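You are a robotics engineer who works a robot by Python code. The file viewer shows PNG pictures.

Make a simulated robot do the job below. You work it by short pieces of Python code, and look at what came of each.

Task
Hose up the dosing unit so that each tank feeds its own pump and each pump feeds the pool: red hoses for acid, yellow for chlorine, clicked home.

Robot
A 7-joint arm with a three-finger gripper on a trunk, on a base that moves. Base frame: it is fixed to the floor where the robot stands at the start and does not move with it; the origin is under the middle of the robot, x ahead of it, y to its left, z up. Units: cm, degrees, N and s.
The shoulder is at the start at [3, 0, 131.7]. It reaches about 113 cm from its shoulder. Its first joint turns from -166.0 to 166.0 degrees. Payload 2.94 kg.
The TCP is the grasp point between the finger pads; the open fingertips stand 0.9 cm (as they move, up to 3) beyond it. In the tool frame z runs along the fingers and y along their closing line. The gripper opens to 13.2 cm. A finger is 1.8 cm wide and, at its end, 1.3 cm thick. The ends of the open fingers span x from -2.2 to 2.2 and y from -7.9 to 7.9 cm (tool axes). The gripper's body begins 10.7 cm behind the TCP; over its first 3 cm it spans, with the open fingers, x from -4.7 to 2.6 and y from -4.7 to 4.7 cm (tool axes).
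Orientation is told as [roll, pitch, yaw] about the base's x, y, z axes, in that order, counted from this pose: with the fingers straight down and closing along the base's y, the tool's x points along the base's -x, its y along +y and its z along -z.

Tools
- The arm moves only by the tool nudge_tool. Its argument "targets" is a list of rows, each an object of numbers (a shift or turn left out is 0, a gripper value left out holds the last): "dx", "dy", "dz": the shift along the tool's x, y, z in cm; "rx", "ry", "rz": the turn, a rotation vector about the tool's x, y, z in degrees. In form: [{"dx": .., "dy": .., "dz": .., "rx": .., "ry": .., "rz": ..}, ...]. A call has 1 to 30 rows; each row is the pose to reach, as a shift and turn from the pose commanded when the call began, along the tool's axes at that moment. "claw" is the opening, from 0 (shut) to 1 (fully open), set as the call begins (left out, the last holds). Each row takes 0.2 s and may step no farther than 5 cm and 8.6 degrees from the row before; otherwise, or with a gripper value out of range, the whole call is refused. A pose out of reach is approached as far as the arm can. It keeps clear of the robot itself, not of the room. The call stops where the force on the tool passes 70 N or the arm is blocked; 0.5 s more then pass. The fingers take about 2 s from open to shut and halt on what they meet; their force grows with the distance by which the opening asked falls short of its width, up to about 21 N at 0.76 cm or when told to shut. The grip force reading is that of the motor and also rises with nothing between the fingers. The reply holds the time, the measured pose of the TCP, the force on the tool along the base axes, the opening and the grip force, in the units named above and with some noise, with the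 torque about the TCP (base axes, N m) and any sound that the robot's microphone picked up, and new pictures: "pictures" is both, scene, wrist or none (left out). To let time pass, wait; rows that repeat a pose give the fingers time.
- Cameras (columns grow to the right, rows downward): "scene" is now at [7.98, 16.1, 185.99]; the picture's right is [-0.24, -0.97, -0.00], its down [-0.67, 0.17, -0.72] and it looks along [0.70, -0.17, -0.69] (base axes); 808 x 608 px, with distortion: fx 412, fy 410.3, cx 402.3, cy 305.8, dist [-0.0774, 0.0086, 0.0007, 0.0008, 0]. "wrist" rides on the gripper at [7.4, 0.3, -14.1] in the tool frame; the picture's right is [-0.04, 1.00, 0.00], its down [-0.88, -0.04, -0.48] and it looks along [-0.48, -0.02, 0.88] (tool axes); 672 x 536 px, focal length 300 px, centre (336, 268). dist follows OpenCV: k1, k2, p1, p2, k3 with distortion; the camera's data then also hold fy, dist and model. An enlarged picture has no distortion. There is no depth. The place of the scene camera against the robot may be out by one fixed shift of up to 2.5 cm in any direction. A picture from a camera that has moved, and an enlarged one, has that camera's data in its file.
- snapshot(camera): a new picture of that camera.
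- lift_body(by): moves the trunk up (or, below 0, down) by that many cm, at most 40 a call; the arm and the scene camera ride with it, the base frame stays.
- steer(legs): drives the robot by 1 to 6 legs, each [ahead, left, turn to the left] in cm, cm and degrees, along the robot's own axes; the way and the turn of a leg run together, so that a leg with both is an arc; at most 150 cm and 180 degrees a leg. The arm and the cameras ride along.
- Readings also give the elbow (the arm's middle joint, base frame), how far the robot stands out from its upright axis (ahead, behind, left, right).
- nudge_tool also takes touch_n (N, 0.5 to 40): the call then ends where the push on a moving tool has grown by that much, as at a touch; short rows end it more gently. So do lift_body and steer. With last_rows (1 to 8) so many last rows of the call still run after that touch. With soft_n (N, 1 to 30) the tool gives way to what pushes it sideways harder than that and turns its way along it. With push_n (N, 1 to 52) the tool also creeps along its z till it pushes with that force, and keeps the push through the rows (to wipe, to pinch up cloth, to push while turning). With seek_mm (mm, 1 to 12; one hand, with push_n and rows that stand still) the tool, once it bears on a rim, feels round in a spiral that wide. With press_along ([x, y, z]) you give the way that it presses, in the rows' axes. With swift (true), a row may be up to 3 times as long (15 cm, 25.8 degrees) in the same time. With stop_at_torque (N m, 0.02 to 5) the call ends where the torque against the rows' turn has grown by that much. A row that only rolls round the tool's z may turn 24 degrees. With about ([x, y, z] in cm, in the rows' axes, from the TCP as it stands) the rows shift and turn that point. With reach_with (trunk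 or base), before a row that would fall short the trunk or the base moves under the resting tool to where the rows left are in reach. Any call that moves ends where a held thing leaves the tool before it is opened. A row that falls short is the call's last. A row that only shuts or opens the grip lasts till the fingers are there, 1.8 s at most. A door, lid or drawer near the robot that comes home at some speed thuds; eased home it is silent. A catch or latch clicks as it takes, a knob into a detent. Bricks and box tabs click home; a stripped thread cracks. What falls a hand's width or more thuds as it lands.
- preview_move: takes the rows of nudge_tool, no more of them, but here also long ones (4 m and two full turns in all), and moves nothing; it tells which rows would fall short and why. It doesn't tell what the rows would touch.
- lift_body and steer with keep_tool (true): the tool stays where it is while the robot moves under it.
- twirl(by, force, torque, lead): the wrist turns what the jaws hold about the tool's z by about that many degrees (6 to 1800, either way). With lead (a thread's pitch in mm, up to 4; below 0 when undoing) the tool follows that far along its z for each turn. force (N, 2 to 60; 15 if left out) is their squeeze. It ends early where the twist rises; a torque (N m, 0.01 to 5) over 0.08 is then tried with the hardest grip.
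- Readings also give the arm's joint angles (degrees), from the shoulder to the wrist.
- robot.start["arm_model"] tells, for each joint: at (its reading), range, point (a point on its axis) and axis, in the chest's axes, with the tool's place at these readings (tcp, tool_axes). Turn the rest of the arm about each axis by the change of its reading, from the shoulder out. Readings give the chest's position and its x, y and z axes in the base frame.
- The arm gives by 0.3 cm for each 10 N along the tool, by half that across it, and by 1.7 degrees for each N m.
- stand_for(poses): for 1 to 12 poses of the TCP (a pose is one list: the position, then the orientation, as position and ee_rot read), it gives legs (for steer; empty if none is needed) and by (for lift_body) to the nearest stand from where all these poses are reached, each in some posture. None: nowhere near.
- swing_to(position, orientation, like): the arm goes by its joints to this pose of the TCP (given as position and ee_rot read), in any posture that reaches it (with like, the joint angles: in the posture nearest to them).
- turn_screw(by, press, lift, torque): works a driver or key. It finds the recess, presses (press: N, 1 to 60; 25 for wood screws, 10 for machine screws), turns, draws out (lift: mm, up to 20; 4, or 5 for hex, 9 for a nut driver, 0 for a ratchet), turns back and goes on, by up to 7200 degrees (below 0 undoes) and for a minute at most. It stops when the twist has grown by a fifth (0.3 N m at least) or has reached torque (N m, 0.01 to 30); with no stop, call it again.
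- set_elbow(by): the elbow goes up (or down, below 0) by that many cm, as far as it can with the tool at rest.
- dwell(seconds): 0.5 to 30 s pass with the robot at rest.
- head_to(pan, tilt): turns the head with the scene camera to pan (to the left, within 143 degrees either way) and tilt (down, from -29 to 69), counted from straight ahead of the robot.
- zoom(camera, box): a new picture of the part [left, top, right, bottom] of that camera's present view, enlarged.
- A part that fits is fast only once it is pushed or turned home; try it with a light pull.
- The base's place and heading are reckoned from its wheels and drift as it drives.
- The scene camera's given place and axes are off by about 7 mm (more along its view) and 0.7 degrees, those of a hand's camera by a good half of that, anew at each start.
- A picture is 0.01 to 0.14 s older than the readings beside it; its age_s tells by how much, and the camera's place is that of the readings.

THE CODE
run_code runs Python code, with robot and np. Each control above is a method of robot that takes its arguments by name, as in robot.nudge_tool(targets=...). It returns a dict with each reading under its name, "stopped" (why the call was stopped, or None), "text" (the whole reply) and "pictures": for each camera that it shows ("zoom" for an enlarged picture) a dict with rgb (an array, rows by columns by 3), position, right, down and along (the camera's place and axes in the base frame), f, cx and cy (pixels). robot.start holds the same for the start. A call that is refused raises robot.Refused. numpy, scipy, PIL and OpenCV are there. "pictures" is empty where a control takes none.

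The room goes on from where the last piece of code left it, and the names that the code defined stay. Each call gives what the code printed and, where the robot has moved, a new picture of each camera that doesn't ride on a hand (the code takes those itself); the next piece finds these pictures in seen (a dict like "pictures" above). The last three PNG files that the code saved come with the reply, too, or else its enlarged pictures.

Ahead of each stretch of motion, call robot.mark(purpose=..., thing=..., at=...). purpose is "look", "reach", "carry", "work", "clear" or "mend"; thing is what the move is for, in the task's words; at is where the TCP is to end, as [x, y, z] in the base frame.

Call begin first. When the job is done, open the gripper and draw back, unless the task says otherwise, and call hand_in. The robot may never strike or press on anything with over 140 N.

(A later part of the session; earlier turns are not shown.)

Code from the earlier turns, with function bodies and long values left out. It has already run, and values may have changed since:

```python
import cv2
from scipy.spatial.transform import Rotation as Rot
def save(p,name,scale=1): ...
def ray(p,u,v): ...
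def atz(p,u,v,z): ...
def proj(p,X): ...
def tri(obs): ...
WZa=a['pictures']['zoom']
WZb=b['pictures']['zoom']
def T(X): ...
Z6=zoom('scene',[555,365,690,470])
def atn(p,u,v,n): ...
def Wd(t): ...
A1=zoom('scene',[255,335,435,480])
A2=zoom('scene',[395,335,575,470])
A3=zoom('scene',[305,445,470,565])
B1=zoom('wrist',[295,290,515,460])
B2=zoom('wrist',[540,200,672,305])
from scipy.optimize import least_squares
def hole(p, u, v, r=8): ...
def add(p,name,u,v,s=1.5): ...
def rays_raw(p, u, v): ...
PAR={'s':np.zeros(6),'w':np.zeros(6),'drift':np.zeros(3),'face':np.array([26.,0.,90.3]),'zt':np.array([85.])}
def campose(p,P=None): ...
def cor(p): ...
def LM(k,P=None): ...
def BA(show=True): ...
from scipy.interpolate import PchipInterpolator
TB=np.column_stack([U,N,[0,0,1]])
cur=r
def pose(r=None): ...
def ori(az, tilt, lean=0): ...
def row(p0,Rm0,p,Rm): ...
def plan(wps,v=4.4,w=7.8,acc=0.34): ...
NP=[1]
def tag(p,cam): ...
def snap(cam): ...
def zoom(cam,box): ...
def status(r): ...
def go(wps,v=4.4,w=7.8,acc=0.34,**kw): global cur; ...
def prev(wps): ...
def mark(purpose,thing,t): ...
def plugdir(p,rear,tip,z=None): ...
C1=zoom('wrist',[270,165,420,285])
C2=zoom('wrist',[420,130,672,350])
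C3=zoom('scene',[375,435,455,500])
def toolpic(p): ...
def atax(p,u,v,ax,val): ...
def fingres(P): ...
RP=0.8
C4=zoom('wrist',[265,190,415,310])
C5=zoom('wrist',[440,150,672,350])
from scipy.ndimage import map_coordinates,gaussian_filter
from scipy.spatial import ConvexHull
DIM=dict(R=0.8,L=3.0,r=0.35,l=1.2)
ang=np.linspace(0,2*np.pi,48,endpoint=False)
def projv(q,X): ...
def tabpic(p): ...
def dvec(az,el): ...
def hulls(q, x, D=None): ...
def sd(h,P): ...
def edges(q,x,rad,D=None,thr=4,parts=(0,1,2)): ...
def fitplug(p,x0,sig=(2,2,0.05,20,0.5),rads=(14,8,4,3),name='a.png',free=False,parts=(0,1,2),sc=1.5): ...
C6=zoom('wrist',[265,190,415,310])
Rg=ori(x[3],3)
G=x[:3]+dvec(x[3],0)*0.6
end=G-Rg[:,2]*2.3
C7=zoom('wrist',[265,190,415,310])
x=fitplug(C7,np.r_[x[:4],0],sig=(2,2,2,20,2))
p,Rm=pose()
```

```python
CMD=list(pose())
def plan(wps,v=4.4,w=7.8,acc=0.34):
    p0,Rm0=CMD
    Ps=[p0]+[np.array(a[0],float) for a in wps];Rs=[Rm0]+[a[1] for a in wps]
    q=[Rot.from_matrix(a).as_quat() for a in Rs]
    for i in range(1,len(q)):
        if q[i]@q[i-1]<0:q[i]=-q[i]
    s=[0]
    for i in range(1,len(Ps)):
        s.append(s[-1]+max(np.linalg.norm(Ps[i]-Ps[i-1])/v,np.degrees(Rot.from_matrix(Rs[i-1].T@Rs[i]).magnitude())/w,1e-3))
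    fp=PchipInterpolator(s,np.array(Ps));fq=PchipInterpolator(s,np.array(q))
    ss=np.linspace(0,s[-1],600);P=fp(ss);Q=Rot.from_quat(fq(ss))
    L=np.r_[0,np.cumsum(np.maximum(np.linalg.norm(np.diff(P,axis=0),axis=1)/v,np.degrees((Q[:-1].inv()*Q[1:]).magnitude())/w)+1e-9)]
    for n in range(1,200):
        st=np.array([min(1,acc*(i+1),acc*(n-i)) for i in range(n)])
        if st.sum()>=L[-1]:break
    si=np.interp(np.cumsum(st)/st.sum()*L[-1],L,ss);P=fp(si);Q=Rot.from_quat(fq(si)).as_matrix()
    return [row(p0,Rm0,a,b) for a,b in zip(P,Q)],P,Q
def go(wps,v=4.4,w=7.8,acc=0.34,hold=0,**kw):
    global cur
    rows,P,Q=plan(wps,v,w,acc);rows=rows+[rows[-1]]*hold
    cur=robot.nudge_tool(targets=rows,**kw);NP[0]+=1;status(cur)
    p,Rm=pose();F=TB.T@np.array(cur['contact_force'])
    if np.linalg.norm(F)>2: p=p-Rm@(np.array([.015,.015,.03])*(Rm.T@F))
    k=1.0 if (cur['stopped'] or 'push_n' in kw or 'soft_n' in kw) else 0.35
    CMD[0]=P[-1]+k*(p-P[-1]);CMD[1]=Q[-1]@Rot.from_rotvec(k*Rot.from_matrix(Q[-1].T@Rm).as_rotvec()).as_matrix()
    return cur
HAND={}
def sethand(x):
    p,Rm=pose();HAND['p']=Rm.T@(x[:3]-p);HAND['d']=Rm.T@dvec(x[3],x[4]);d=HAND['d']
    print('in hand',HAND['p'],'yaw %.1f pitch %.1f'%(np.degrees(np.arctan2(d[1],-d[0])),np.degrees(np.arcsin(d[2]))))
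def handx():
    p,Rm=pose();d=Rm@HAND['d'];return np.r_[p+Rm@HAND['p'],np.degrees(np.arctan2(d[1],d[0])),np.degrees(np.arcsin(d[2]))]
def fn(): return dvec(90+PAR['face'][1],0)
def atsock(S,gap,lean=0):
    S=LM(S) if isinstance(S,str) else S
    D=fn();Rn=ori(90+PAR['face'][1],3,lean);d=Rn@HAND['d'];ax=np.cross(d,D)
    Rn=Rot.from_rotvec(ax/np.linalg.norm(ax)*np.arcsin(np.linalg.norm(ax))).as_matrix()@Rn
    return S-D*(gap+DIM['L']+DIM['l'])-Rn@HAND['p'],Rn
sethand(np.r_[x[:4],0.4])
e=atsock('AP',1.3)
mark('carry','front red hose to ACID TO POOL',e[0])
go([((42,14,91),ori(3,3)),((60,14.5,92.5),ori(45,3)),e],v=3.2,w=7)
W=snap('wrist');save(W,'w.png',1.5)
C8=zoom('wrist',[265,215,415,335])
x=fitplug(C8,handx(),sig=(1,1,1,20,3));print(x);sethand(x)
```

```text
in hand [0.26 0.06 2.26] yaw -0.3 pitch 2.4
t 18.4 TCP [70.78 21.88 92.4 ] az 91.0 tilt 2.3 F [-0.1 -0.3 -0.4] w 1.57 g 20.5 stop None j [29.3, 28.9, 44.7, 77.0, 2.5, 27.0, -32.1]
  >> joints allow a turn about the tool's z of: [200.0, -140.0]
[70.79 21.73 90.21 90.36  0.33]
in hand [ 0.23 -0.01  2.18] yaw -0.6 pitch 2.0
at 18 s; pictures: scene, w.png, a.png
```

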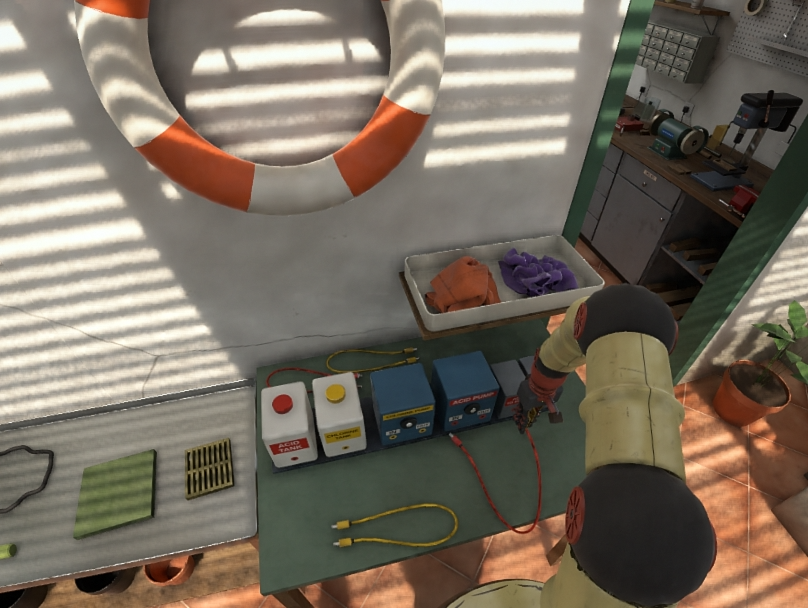

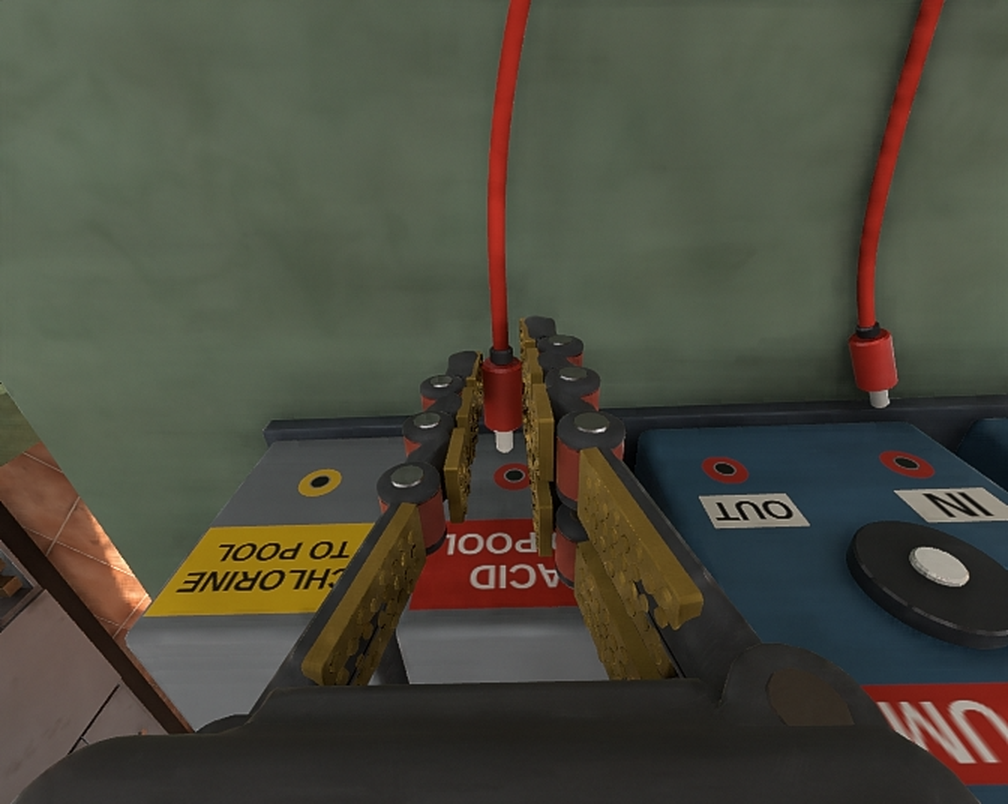

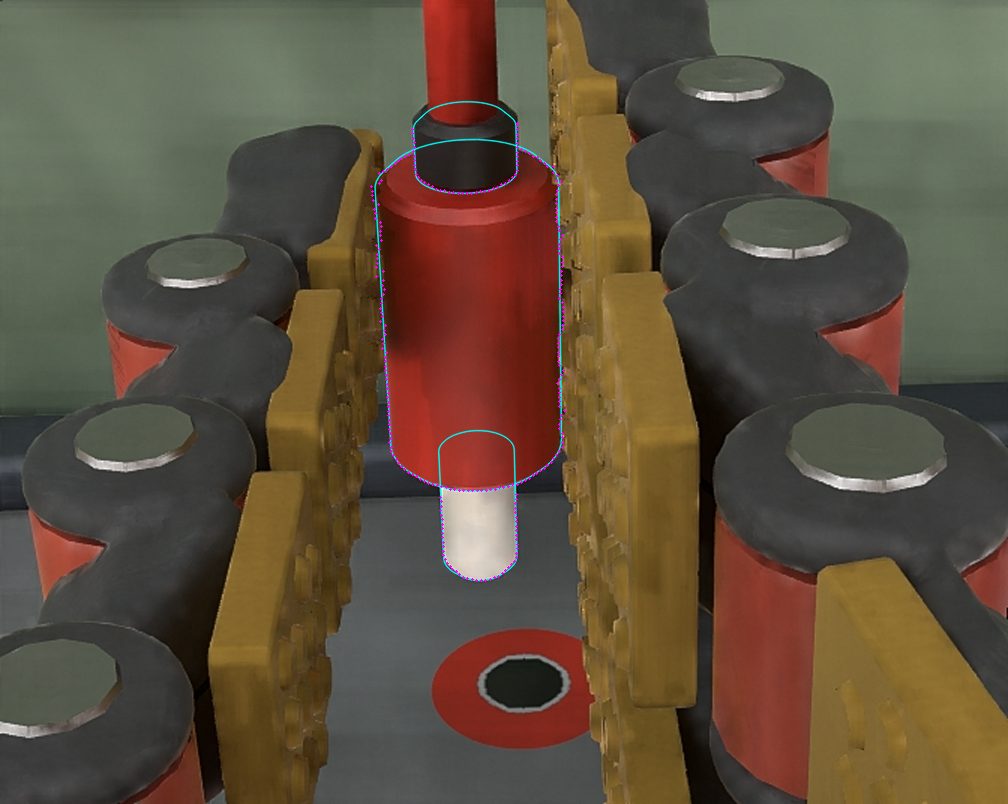

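```python
def fitring(p,k,rad=(10,5,3),RR=1.0):
    # fit the coloured ring's outer edge in the face plane; returns centre pixel, centre, radius
    q=tabpic(p);S=LM(k).copy();e1=dvec(PAR['face'][1],0);e2=np.array([0,0,1.]);n=fn()
    im=gaussian_filter(q['rgb'].astype(float),(0.8,0.8,0));a=np.linspace(0,2*np.pi,120,endpoint=False);c=np.outer(np.cos(a),e1)+np.outer(np.sin(a),e2)
    def samp(X):
        P=projv(q,X);return np.stack([map_coordinates(im[...,i],[P[...,1],P[...,0]],order=1) for i in range(3)],-1)
    best=None
    for du in np.arange(-.8,.81,.04):
        for dz in np.arange(-.8,.81,.04):
            C=S+du*e1+dz*e2;v=samp(C+c[::4,None]*np.array([.3,.7,RR-.08,RR+.08])[None,:,None])
            sc=np.minimum(np.linalg.norm(v[:,0]-v[:,1],axis=1),60).mean()+np.minimum(np.linalg.norm(v[:,2]-v[:,3],axis=1),60).mean()
            if best is None or sc>best[0]:best=(sc,C)
    C=best[1];r=RR
    for w in (.16,.08):
        t=np.linspace(r-w,r+w,41);v=samp(C+c[:,None]*t[None,:,None]);g=np.linalg.norm(np.gradient(v,axis=1),axis=2);j=g.argmax(1);ok=(j>0)&(j<40)
        X=np.stack([np.cos(a),np.sin(a)],1)[ok]*t[j][ok,None]
        s=least_squares(lambda y:np.linalg.norm(X-y[:2],axis=1)-y[2],[0,0,r],loss='cauchy',f_scale=0.01);C=C+s.x[0]*e1+s.x[1]*e2;r=s.x[2]
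    return projv(q,C),C,r,(np.abs(s.fun)<0.02).sum()
def seesock(ks,half=32):
    W=snap('wrist');out={}
    for k in ks:
        u,v=projv(tabpic(W),LM(k));u=np.clip(u,half*1.25,672-half*1.25);v=np.clip(v,half,536-half)
        z=zoom('wrist',[u-half*1.25,v-half,u+half*1.25,v+half]);uv,C,r,n=fitring(z,k);print(k,C,'r %.3f'%r,n)
        if n>40: add(z,k,*uv,1.5);out[k]=(z,uv,r)
    return out
so=seesock(['AP','CP','AO','AI'])
BA()
for k in so: print(k,fitring(so[k][0],k)[1:3])
print(fitring(C5,'CI')[1:],fitring(B1,'CP')[1:],fitring(WZb,'AT')[1:],fitring(C2,'CI')[1:])
x=fitplug(C8,handx(),sig=(1,1,1,20,3),name=None);print(x,x[:3]+4.2*dvec(x[3],x[4]),LM('AP'),PAR['pp_'+C8['id']])
```

```text
AP [70.36 27.31 90.42] r 0.925 95
CP [79.12 27.45 90.44] r 0.922 120
AO [61.06 27.16 90.39] r 0.932 120
AI [53.19 27.03 90.37] r 0.936 120
rms 0.5050714622590752
s [-0.51 -0.66 -2.83  0.21 -0.2  -0.4 ] +- [0.36 0.35 0.34 0.16 0.19 0.16]
w [ 0.09  0.01  0.13  0.37 -0.06 -0.3 ] +- [0.05 0.1  0.16 0.14 0.12 0.12]
drift [-1.07 -1.05  0.89] +- [0.2  0.21 0.12]
face [26.92  1.2  90.12] +- [0.04 0.15 0.18]
zt [85.3] +- [0.18]
AT [10.36] +- [0.13]
CT [23.34] +- [0.12]
CI [35.82] +- [0.07]
CO [43.82] +- [0.07]
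AI [52.82] +- [0.07]
AO [60.83] +- [0.05]
AP [70.33] +- [0.05]
CP [79.3] +- [0.06]
Yf1 [17.23  5.29] +- [0.13 0.12]
Yf2 [17.3  9.3] +- [0.13 0.12]
Rf1 [43.6  14.67] +- [0.08 0.04]
Rf2 [43.38 18.74] +- [0.09 0.07]
Yb1 [50.41 58.01] +- [0.16 0.17]
Yb2 [50.33 53.89] +- [0.15 0.16]
Rb1 [31.5  51.49] +- [0.15 0.15]
Rb2 [30.6  47.26] +- [0.16 0.18]
tFR [97.82  1.01] +- [0.16 0.14]
tFL [ 0.4  -1.08] +- [0.26 0.24]
tBL [-0.81 62.3 ] +- [0.26 0.29]
sh1 [ 46.04  38.6  114.36] +- [0.22 0.26 0.36]
sh2 [ 45.93  64.43 113.93] +- [0.27 0.38 0.39]
sh3 [ 97.46  39.96 113.98] +- [0.48 0.38 0.45]
fing [0.87 0.57 2.48] +- [0.03 0.17 0.24]
AP (array([70.33, 27.47, 90.12]), np.float64(0.9444244340316572))
CP (array([79.3 , 27.66, 90.12]), np.float64(0.9452071290642279))
AO (array([60.84, 27.27, 90.12]), np.float64(0.949401238679858))
AI (array([52.82, 27.11, 90.12]), np.float64(0.9507475460084295))
(array([35.83, 26.75, 90.13]), np.float64(0.9502000433714898), np.int64(120)) (array([79.31, 27.66, 90.14]), np.float64(0.9510340564351264), np.int64(108)) (array([10.35, 26.22, 90.16]), np.float64(0.9422659624721949), np.int64(119)) (array([35.84, 26.75, 90.1 ]), np.float64(0.9527073262082808), np.int64(111))
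[70.77 21.6  90.25 90.48  0.47] [70.74 25.8  90.29] [70.33 27.47 90.12] [ 0.01 -0.05 -0.01  0.06  0.01 -0.  ]
at 18 s; pictures: 046_zoom.png, 047_zoom.png, 048_zoom.png
```

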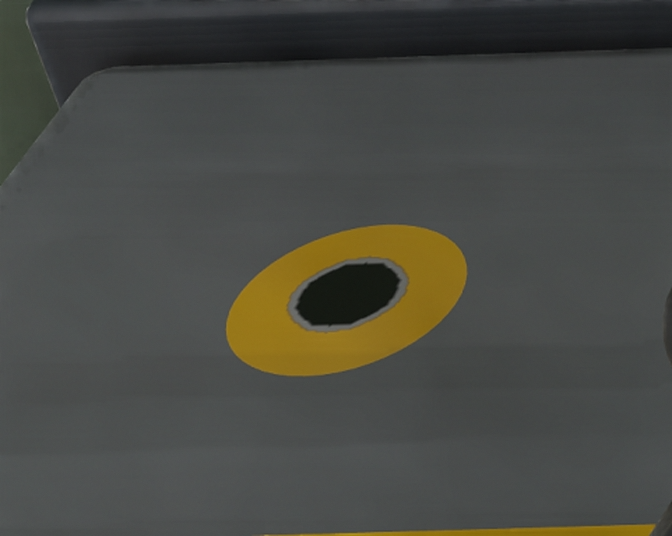

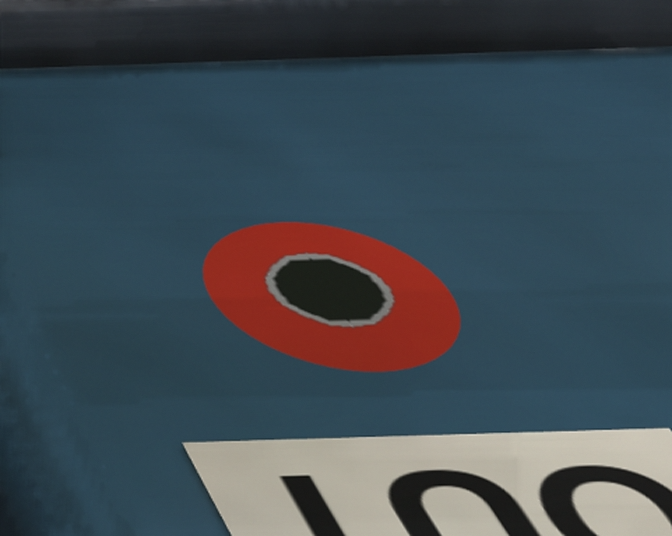

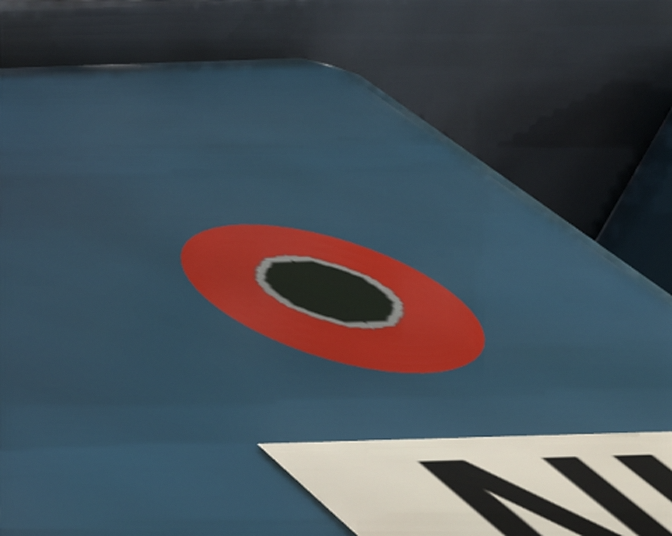

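```python
S=snap('scene');u,v=proj(cor(S),Wd(LM('AP')))
D1=zoom('scene',[u-40,v-25,u+40,v+35]);save(D1,'a.png',1.3)
for c,x0 in ((C1,[39.5,14.5,86,2.3,0]),(C4,[39.5,14.5,86,2.3,0]),(C6,[39.55,14.55,86,2.3,0])):
    print(fitplug(c,x0,sig=(2,2,2,20,0.3),name=None))
for c,x0 in ((B2,[39.5,14.5,86.05,2.3,0]),(WZa,[21.4,5.6,86.05,184,0]),(A3,[39.5,14.5,86.05,2.3,0])):
    print(fitplug(c,x0,sig=(2,2,.1,20,0.3),name=None,free=True,rads=(6,4,3),parts=(1,2)))
print(fitplug([B2,C1,C4,A3],[39.5,14.5,86.05,2.3,0],sig=(2,2,2,20,0.3),name='b.png',free=True,rads=(8,6,4)))
```

```text
[39.54 14.5  85.95  2.48  0.17]
[39.47 14.49 85.98  2.35  0.33]
[39.55 14.57 85.92  2.32  0.36]
{'R': np.float64(0.7997182863904495), 'L': np.float64(2.7665239926844207), 'r': np.float64(0.3514519865825415), 'l': np.float64(1.2396539084952434)}
[39.63 14.44 86.05  3.38  0.  ]
{'R': np.float64(0.8012199648185463), 'L': np.float64(2.7875113066828603), 'r': np.float64(0.355513449932647), 'l': np.float64(1.2408180144752947)}
[ 21.27   4.98  86.05 176.05   0.  ]
{'R': np.float64(0.7992313364047486), 'L': np.float64(2.8089139634126568), 'r': np.float64(0.34610475432094606), 'l': np.float64(1.3066260350139765)}
[39.47 14.48 86.05  3.09  0.  ]
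{'R': np.float64(0.7982911705069016), 'L': np.float64(2.856399739524126), 'r': np.float64(0.35395786049901057), 'l': np.float64(1.305400768761157)}
[39.49 14.49 85.98  2.45  0.78]
at 18 s; pictures: a.png, b.png
```

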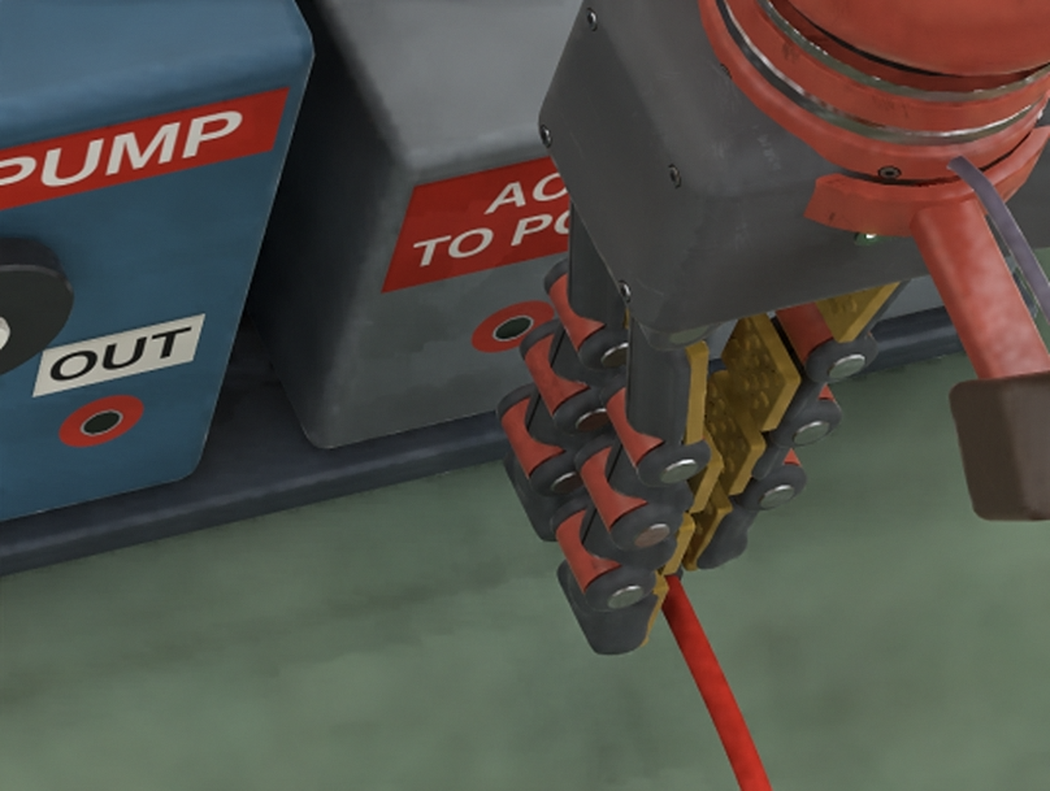

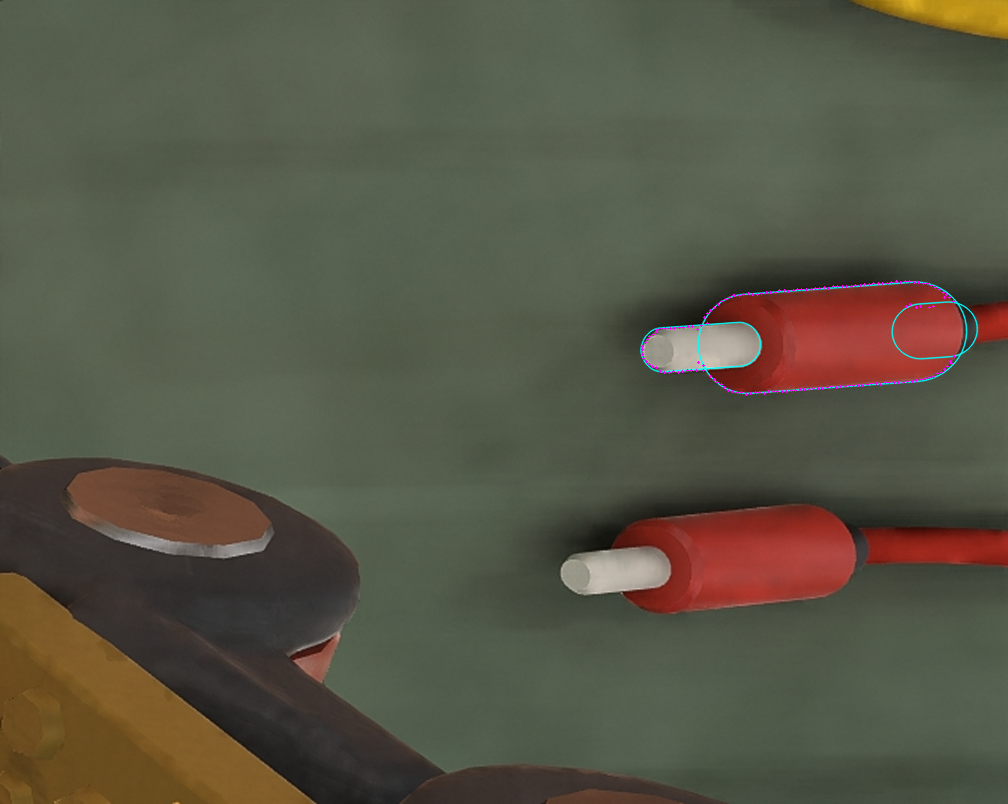

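```python
DIM.update(R=0.797,L=2.85,r=0.353,l=1.305)
def inhand(name='a.png',sig=(1,1,1,20,3),rads=(14,8,4,3)):
    global CZ
    CZ=zoom('wrist',[270,215,410,327]);x=fitplug(CZ,handx(),sig=sig,name=name,rads=rads);sethand(x);return x
def check(k):
    x=inhand();uv,C,r,n=fitring(CZ,k,RR=0.95);tip=x[:3]+(DIM['L']+DIM['l'])*dvec(x[3],x[4]);e1=dvec(PAR['face'][1],0);d=tip-C
    print('plug',x,'sock',C,'r %.3f n %d'%(r,n),'model',LM(k));print('tip-sock: side %.2f depth %.2f up %.2f'%(d@e1,d@fn(),d[2]));return x,C
x=inhand(None)
e=atsock('AP',0.25)
mark('carry','front red hose to ACID TO POOL',e[0])
go([e],v=1.0)
x,C=check('AP')
```

```text
in hand [0.35 0.02 2.14] yaw -0.6 pitch 0.9
t 19.6 TCP [70.38 23.43 92.41] az 91.7 tilt 0.9 F [ 0.14 -0.48  0.3 ] w 1.57 g 21.0 stop None j [28.0, 31.2, 43.2, 74.6, 1.2, 30.0, -30.4]
  >> joints allow a turn about the tool's z of: [200.0, -140.0]
in hand [0.25 0.06 2.34] yaw -0.6 pitch 0.8
plug [70.32 23.21 90.06 91.1   0.12] sock [70.3  27.47 90.26] r 0.933 n 101 model [70.33 27.47 90.12]
tip-sock: side -0.06 depth -0.11 up -0.19
at 20 s; pictures: scene, a.png
```

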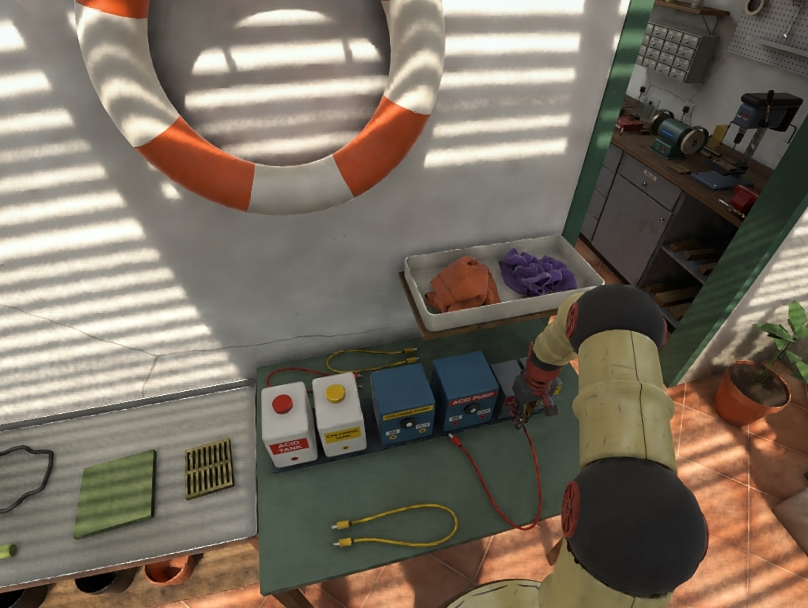

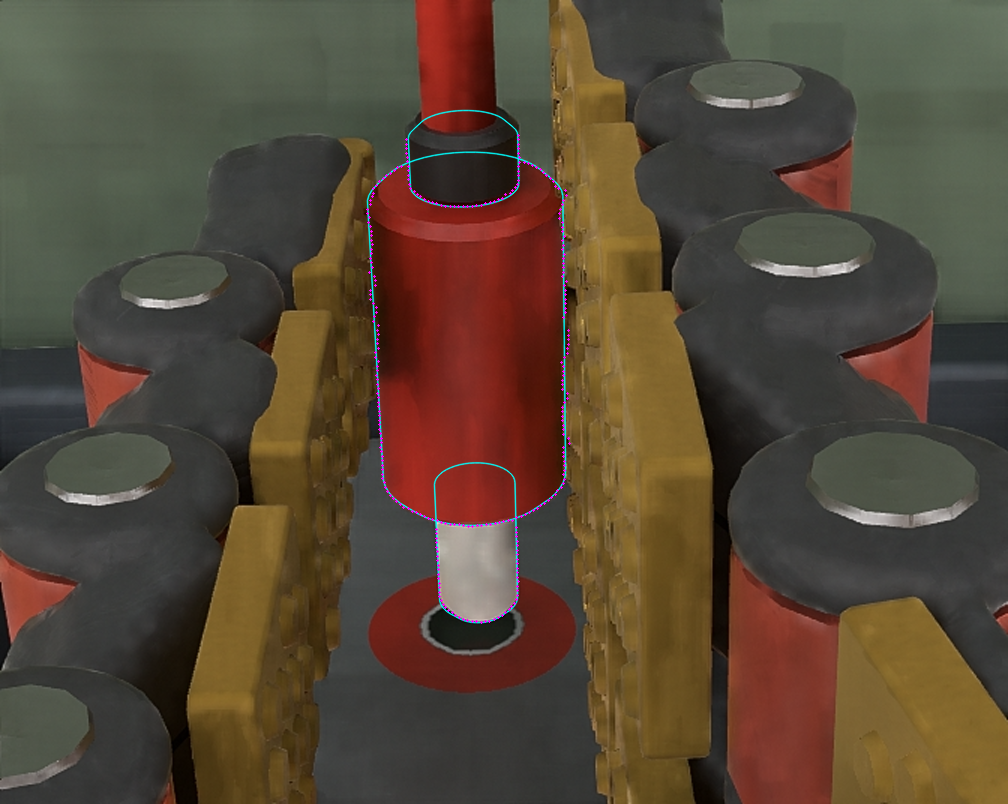

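```python
e1=dvec(PAR['face'][1],0)
end=CMD[0]+fn()*1.95+e1*0.04+np.array([0,0,-0.08])
mark('work','front red hose into ACID TO POOL',end)
go([(end-fn()*1.7,CMD[1]),(end,CMD[1])],v=0.2,acc=1,touch_n=16)
x,C=check('AP');print(cur['ft_torque'])
```

```text
t 22.1 TCP [70.36 25.13 92.26] az 91.7 tilt 0.5 F [ 0.72 -9.76  3.9 ] w 1.57 g 21.2 stop None j [27.3, 33.8, 41.6, 71.8, 0.9, 32.1, -29.3]
  >> joints allow a turn about the tool's z of: [200.0, -140.0]
  >> heard: snap
in hand [ 0.23 -0.03  2.41] yaw -1.0 pitch 2.7
plug [70.38 24.92 89.85 90.72 -2.2 ] sock [70.33 27.47 89.95] r 0.945 n 65 model [70.33 27.47 90.12]
tip-sock: side 0.04 depth 1.60 up -0.25
[-0.13, 0.11, 0.0]
at 22 s; pictures: scene, a.png
```

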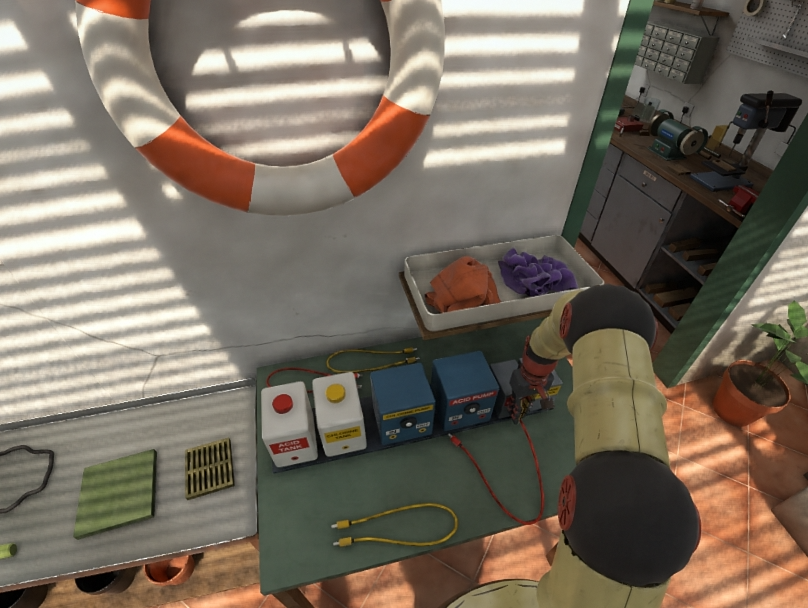

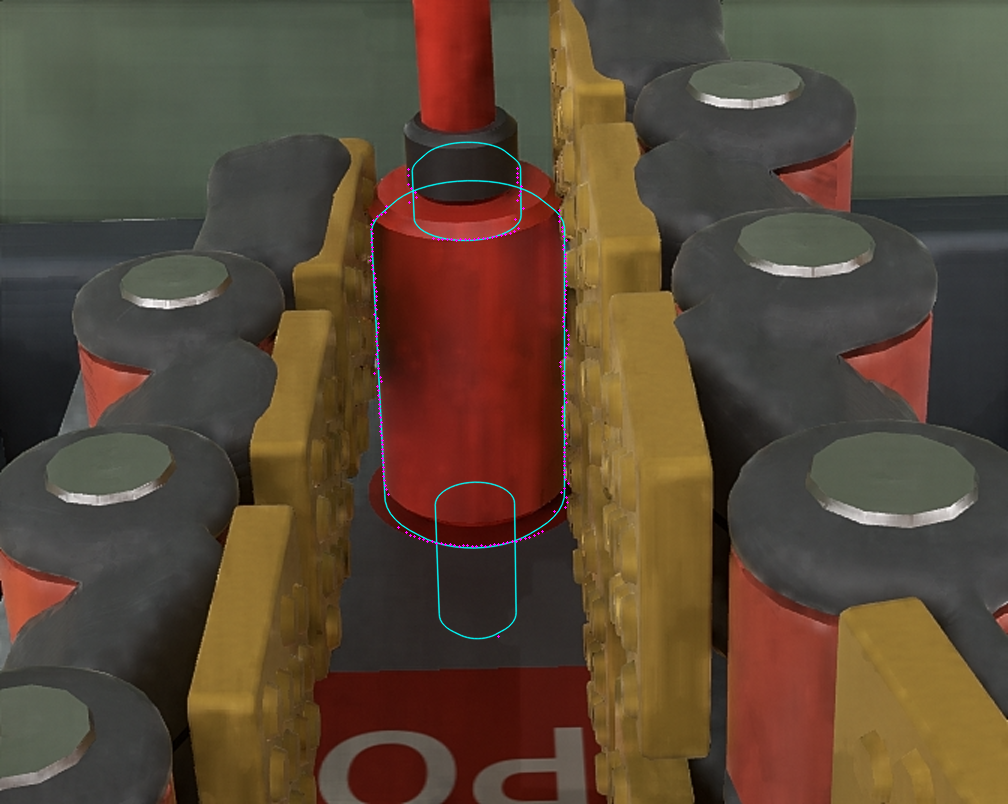

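```python
end=CMD[0]-fn()*0.27+np.array([0,0,0.08])
mark('work','light pull on the red plug in ACID TO POOL',end)
go([(end,CMD[1])],v=0.1,acc=1)
CZ=zoom('wrist',[270,215,410,327]);save(CZ,'a.png')
E1=zoom('wrist',[520,190,650,294])
a,b,az,L=plugdir(snap('wrist'),(870/1.5,342/1.5),(880/1.5,402/1.5),85.97);print(a,b,az,L)
xr=fitplug(E1,np.r_[a,az,0],sig=(2,2,.1,20,1),name='b.png');print(xr)
```

```text
t 22.8 TCP [70.35 25.12 92.25] az 91.7 tilt 0.6 F [ 0.55 -2.28 -3.  ] w 1.57 g 20.7 stop None j [27.3, 33.5, 41.8, 72.2, 0.9, 31.8, -29.5]
  >> joints allow a turn about the tool's z of: [200.0, -140.0]
[53.08 25.66 85.97] [51.33 28.92 85.97] 118.14747381811158 3.7034651100660336
[ 52.99  25.96  85.96 123.     0.05]
at 23 s; pictures: scene, a.png, b.png
```

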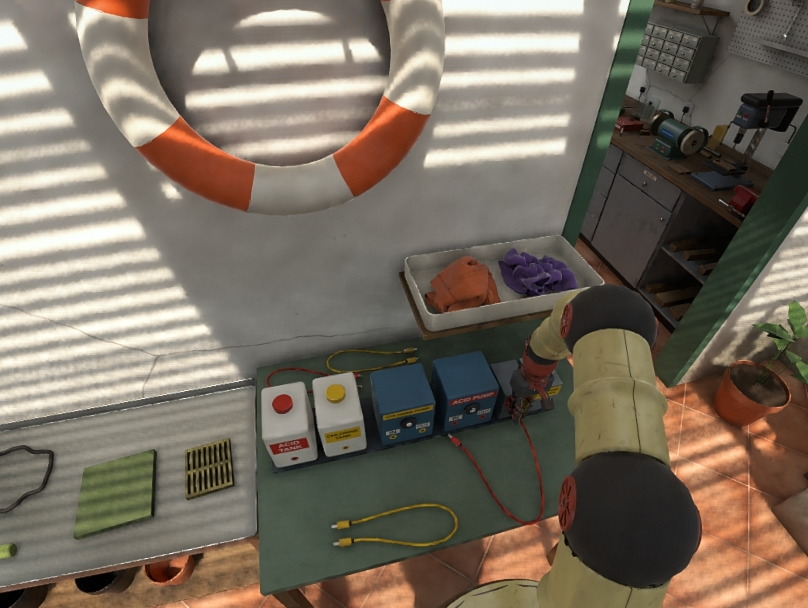

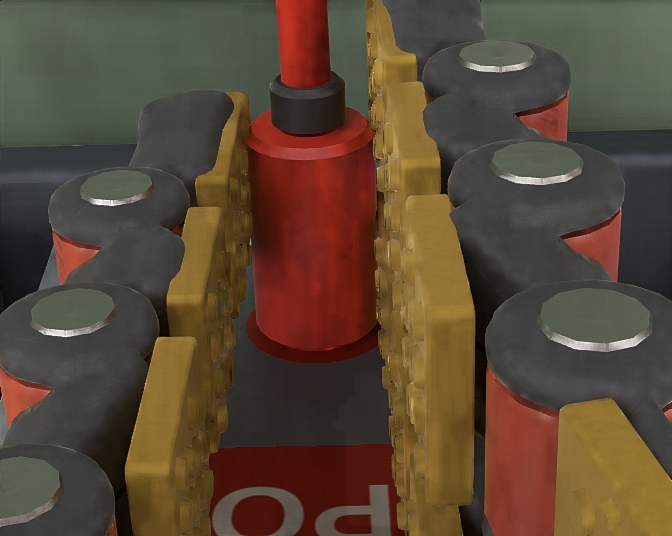

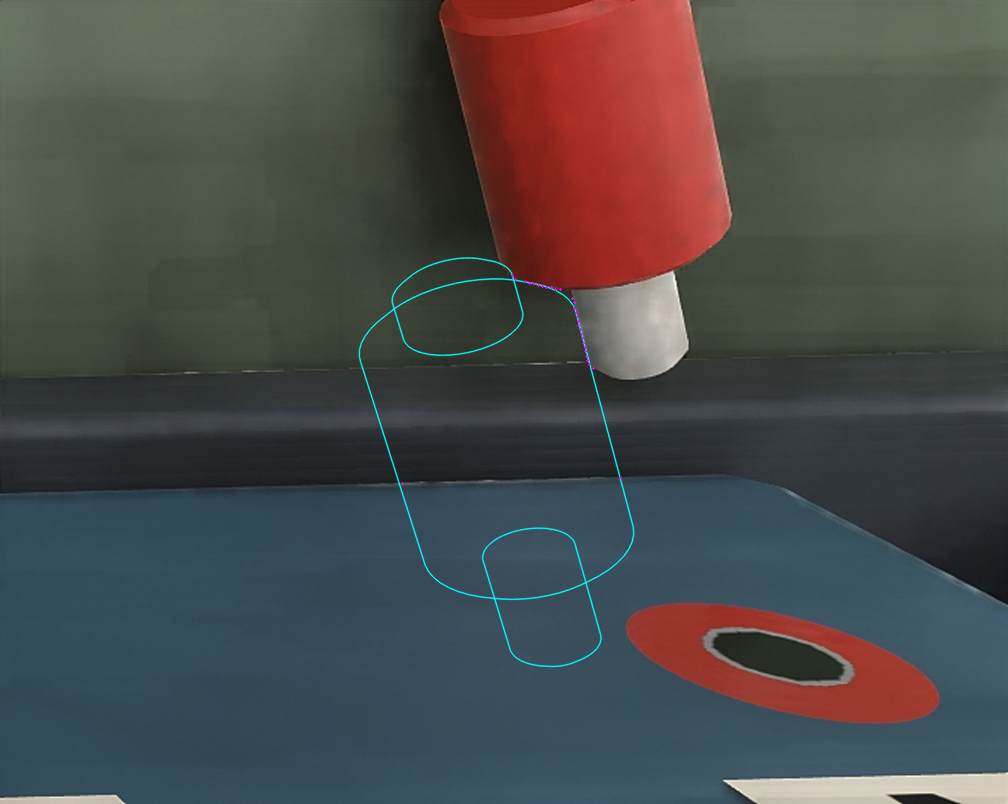

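```python
end=CMD[0]-fn()*0.22+np.array([0,0,-0.05])
go([(end,CMD[1])],v=0.12,acc=1)
def findplug(rear,tip,src=None,name='b.png',z=85.97,zs=.1,half=50):
    # rear, tip: pixels in src (or table xy if src is None)
    if src is not None: a,b,az,L=plugdir(src,rear,tip,z)
    else:
        a=np.r_[rear[:2],z];b=np.r_[tip[:2],z];az=np.degrees(np.arctan2(*(b-a)[1::-1]))
    W=snap('wrist');u,v=projv(tabpic(W),(a+b)/2);u=np.clip(u,half*1.25,672-half*1.25);v=np.clip(v,half,536-half)
    global FZ
    FZ=zoom('wrist',[u-half*1.25,v-half,u+half*1.25,v+half])
    x=fitplug(FZ,np.r_[a,az,0],sig=(2,2,zs,20,1),name=name,rads=(24,14,8,4,3));print('plug',x);return x
xr=findplug((565/1.5,-30/1.5),(635/1.5,355/1.5),E1)
print('plate edge',T(atz(cor(E1),300,368/1.5,85.17)),T(atz(cor(E1),300,420/1.5,86.17)))
```

```text
t 23.3 TCP [70.36 25.12 92.25] az 91.8 tilt 0.8 F [-0.59  2.06 -4.1 ] w 1.57 g 20.4 stop None j [27.4, 33.3, 41.9, 72.4, 1.1, 31.5, -29.7]
  >> joints allow a turn about the tool's z of: [200.0, -140.0]
plug [ 53.53  22.67  86.05 120.44   2.23]
plate edge [52.25 26.74 85.17] [52.91 26.84 86.17]
at 23 s; pictures: scene, b.png
```

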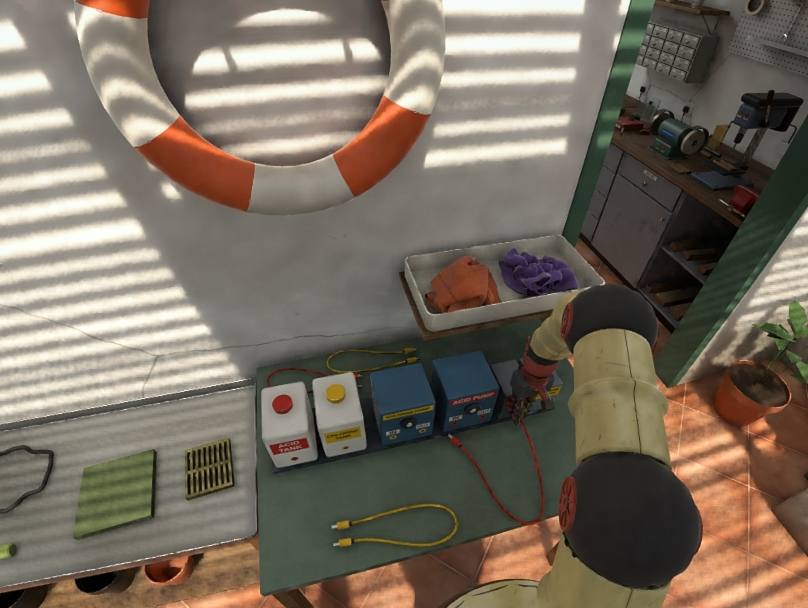

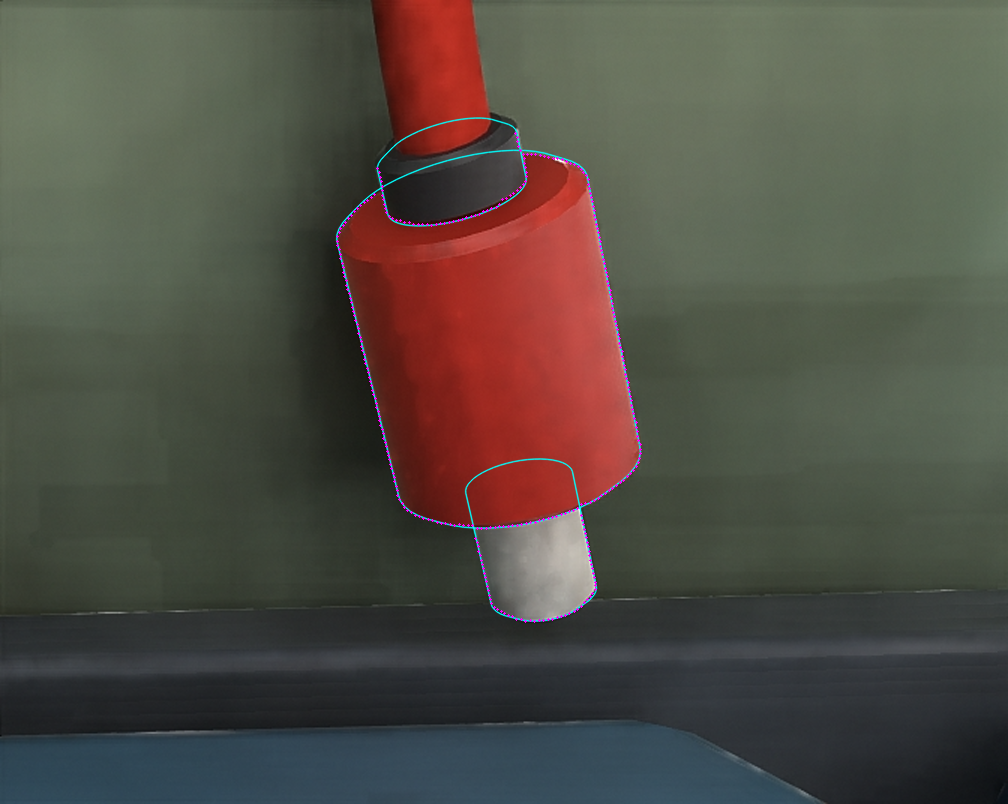

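```python
Z6['tp'],Z6['tR']=pose(robot.start)
Z6b=dict(Z6);Z6b['stand']=1
qa=toolpic(Z6b);qb=toolpic(C3);qc=toolpic(D1)
print('box +y corner',atax(qa,300,172,0,-4.7),atax(qa,332,118,0,-4.7))
for y in (-1.5,-2,-2.5,-3,-3.5): print(y,atax(qb,535,97,1,y),atax(qa,300,172,1,-y))
def drawbox(q,name,boxes):
    im=q['rgb'].copy()
    for b in boxes:
        V=np.array([[b[0][i],b[1][j],b[2][k]] for i in (0,1) for j in (0,1) for k in (0,1)]);P=projv(q,V)
        for i in range(8):
            for j in range(i):
                if bin(i^j).count('1')==1: cv2.line(im,tuple(int(a) for a in P[i]),tuple(int(a) for a in P[j]),(0,255,255),1,cv2.LINE_AA)
    save(im,name)
bx=[((-2.6,2.6),(-4.7,4.7),(-15.5,-10.7)),((-4.7,-2.6),(-2.5,2.5),(-15.5,-12))]
drawbox(qa,'a.png',bx);drawbox(qb,'b.png',bx)
def atface(p,u,v,off=0):
    o,d=ray(tabpic(p),u,v);n=fn();return o+d*((LM('CO')-o)@n-off)/(d@n)
print('pump top',atface(A2,235,283),atface(A2,457,235),'tank',atface(A1,300,388),atface(A1,481,352),'pool',atface(A2,483,270),atface(A2,607,245))
print('head',tri([(tabpic(C2),353,358),(tabpic(A1),670,368)]),atface(C2,472,360),atface(C2,440,360,0.8),atface(C2,309,360,0.8))
print('back top',T(atz(cor(A1),516,152,102.2)),T(atz(cor(A1),720,114,102.2)),T(atz(cor(A1),277,180,102.2)),T(atz(cor(A1),443,152,102.2)),T(atz(cor(A1),64,224,102.2)))
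```

```text
box +y corner [ -4.7    1.44 -11.73] [ -4.7    1.47 -15.17]
-1.5 [ -4.48  -1.5  -12.08] [ -4.65   1.5  -11.82]
-2 [ -4.5   -2.   -13.14] [ -4.3    2.   -12.49]
-2.5 [ -4.52  -2.5  -14.19] [ -3.95   2.5  -13.17]
-3 [ -4.54  -3.   -15.25] [ -3.6    3.   -13.85]
-3.5 [ -4.56  -3.5  -16.3 ] [ -3.25   3.5  -14.52]
pump top [ 49.94  27.05 102.4 ] [ 63.41  27.33 102.34] tank [ 18.07  26.38 101.57] [ 28.52  26.6  101.17] pool [65.85 27.38 97.97] [74.01 27.55 97.66]
head (array([39.78, 25.8 , 96.4 ]), [0.02906237874561742, 0.02906237874561215]) [38.44 26.81 97.91] [38.32 26.   98.04] [41.24 26.07 94.88]
back top [ 32.92  39.69 102.2 ] [ 46.44  39.77 102.2 ] [ 17.87  40.89 102.2 ] [ 28.37  40.74 102.2 ] [  4.87  40.46 102.2 ]
at 23 s; pictures: a.png, b.png
```

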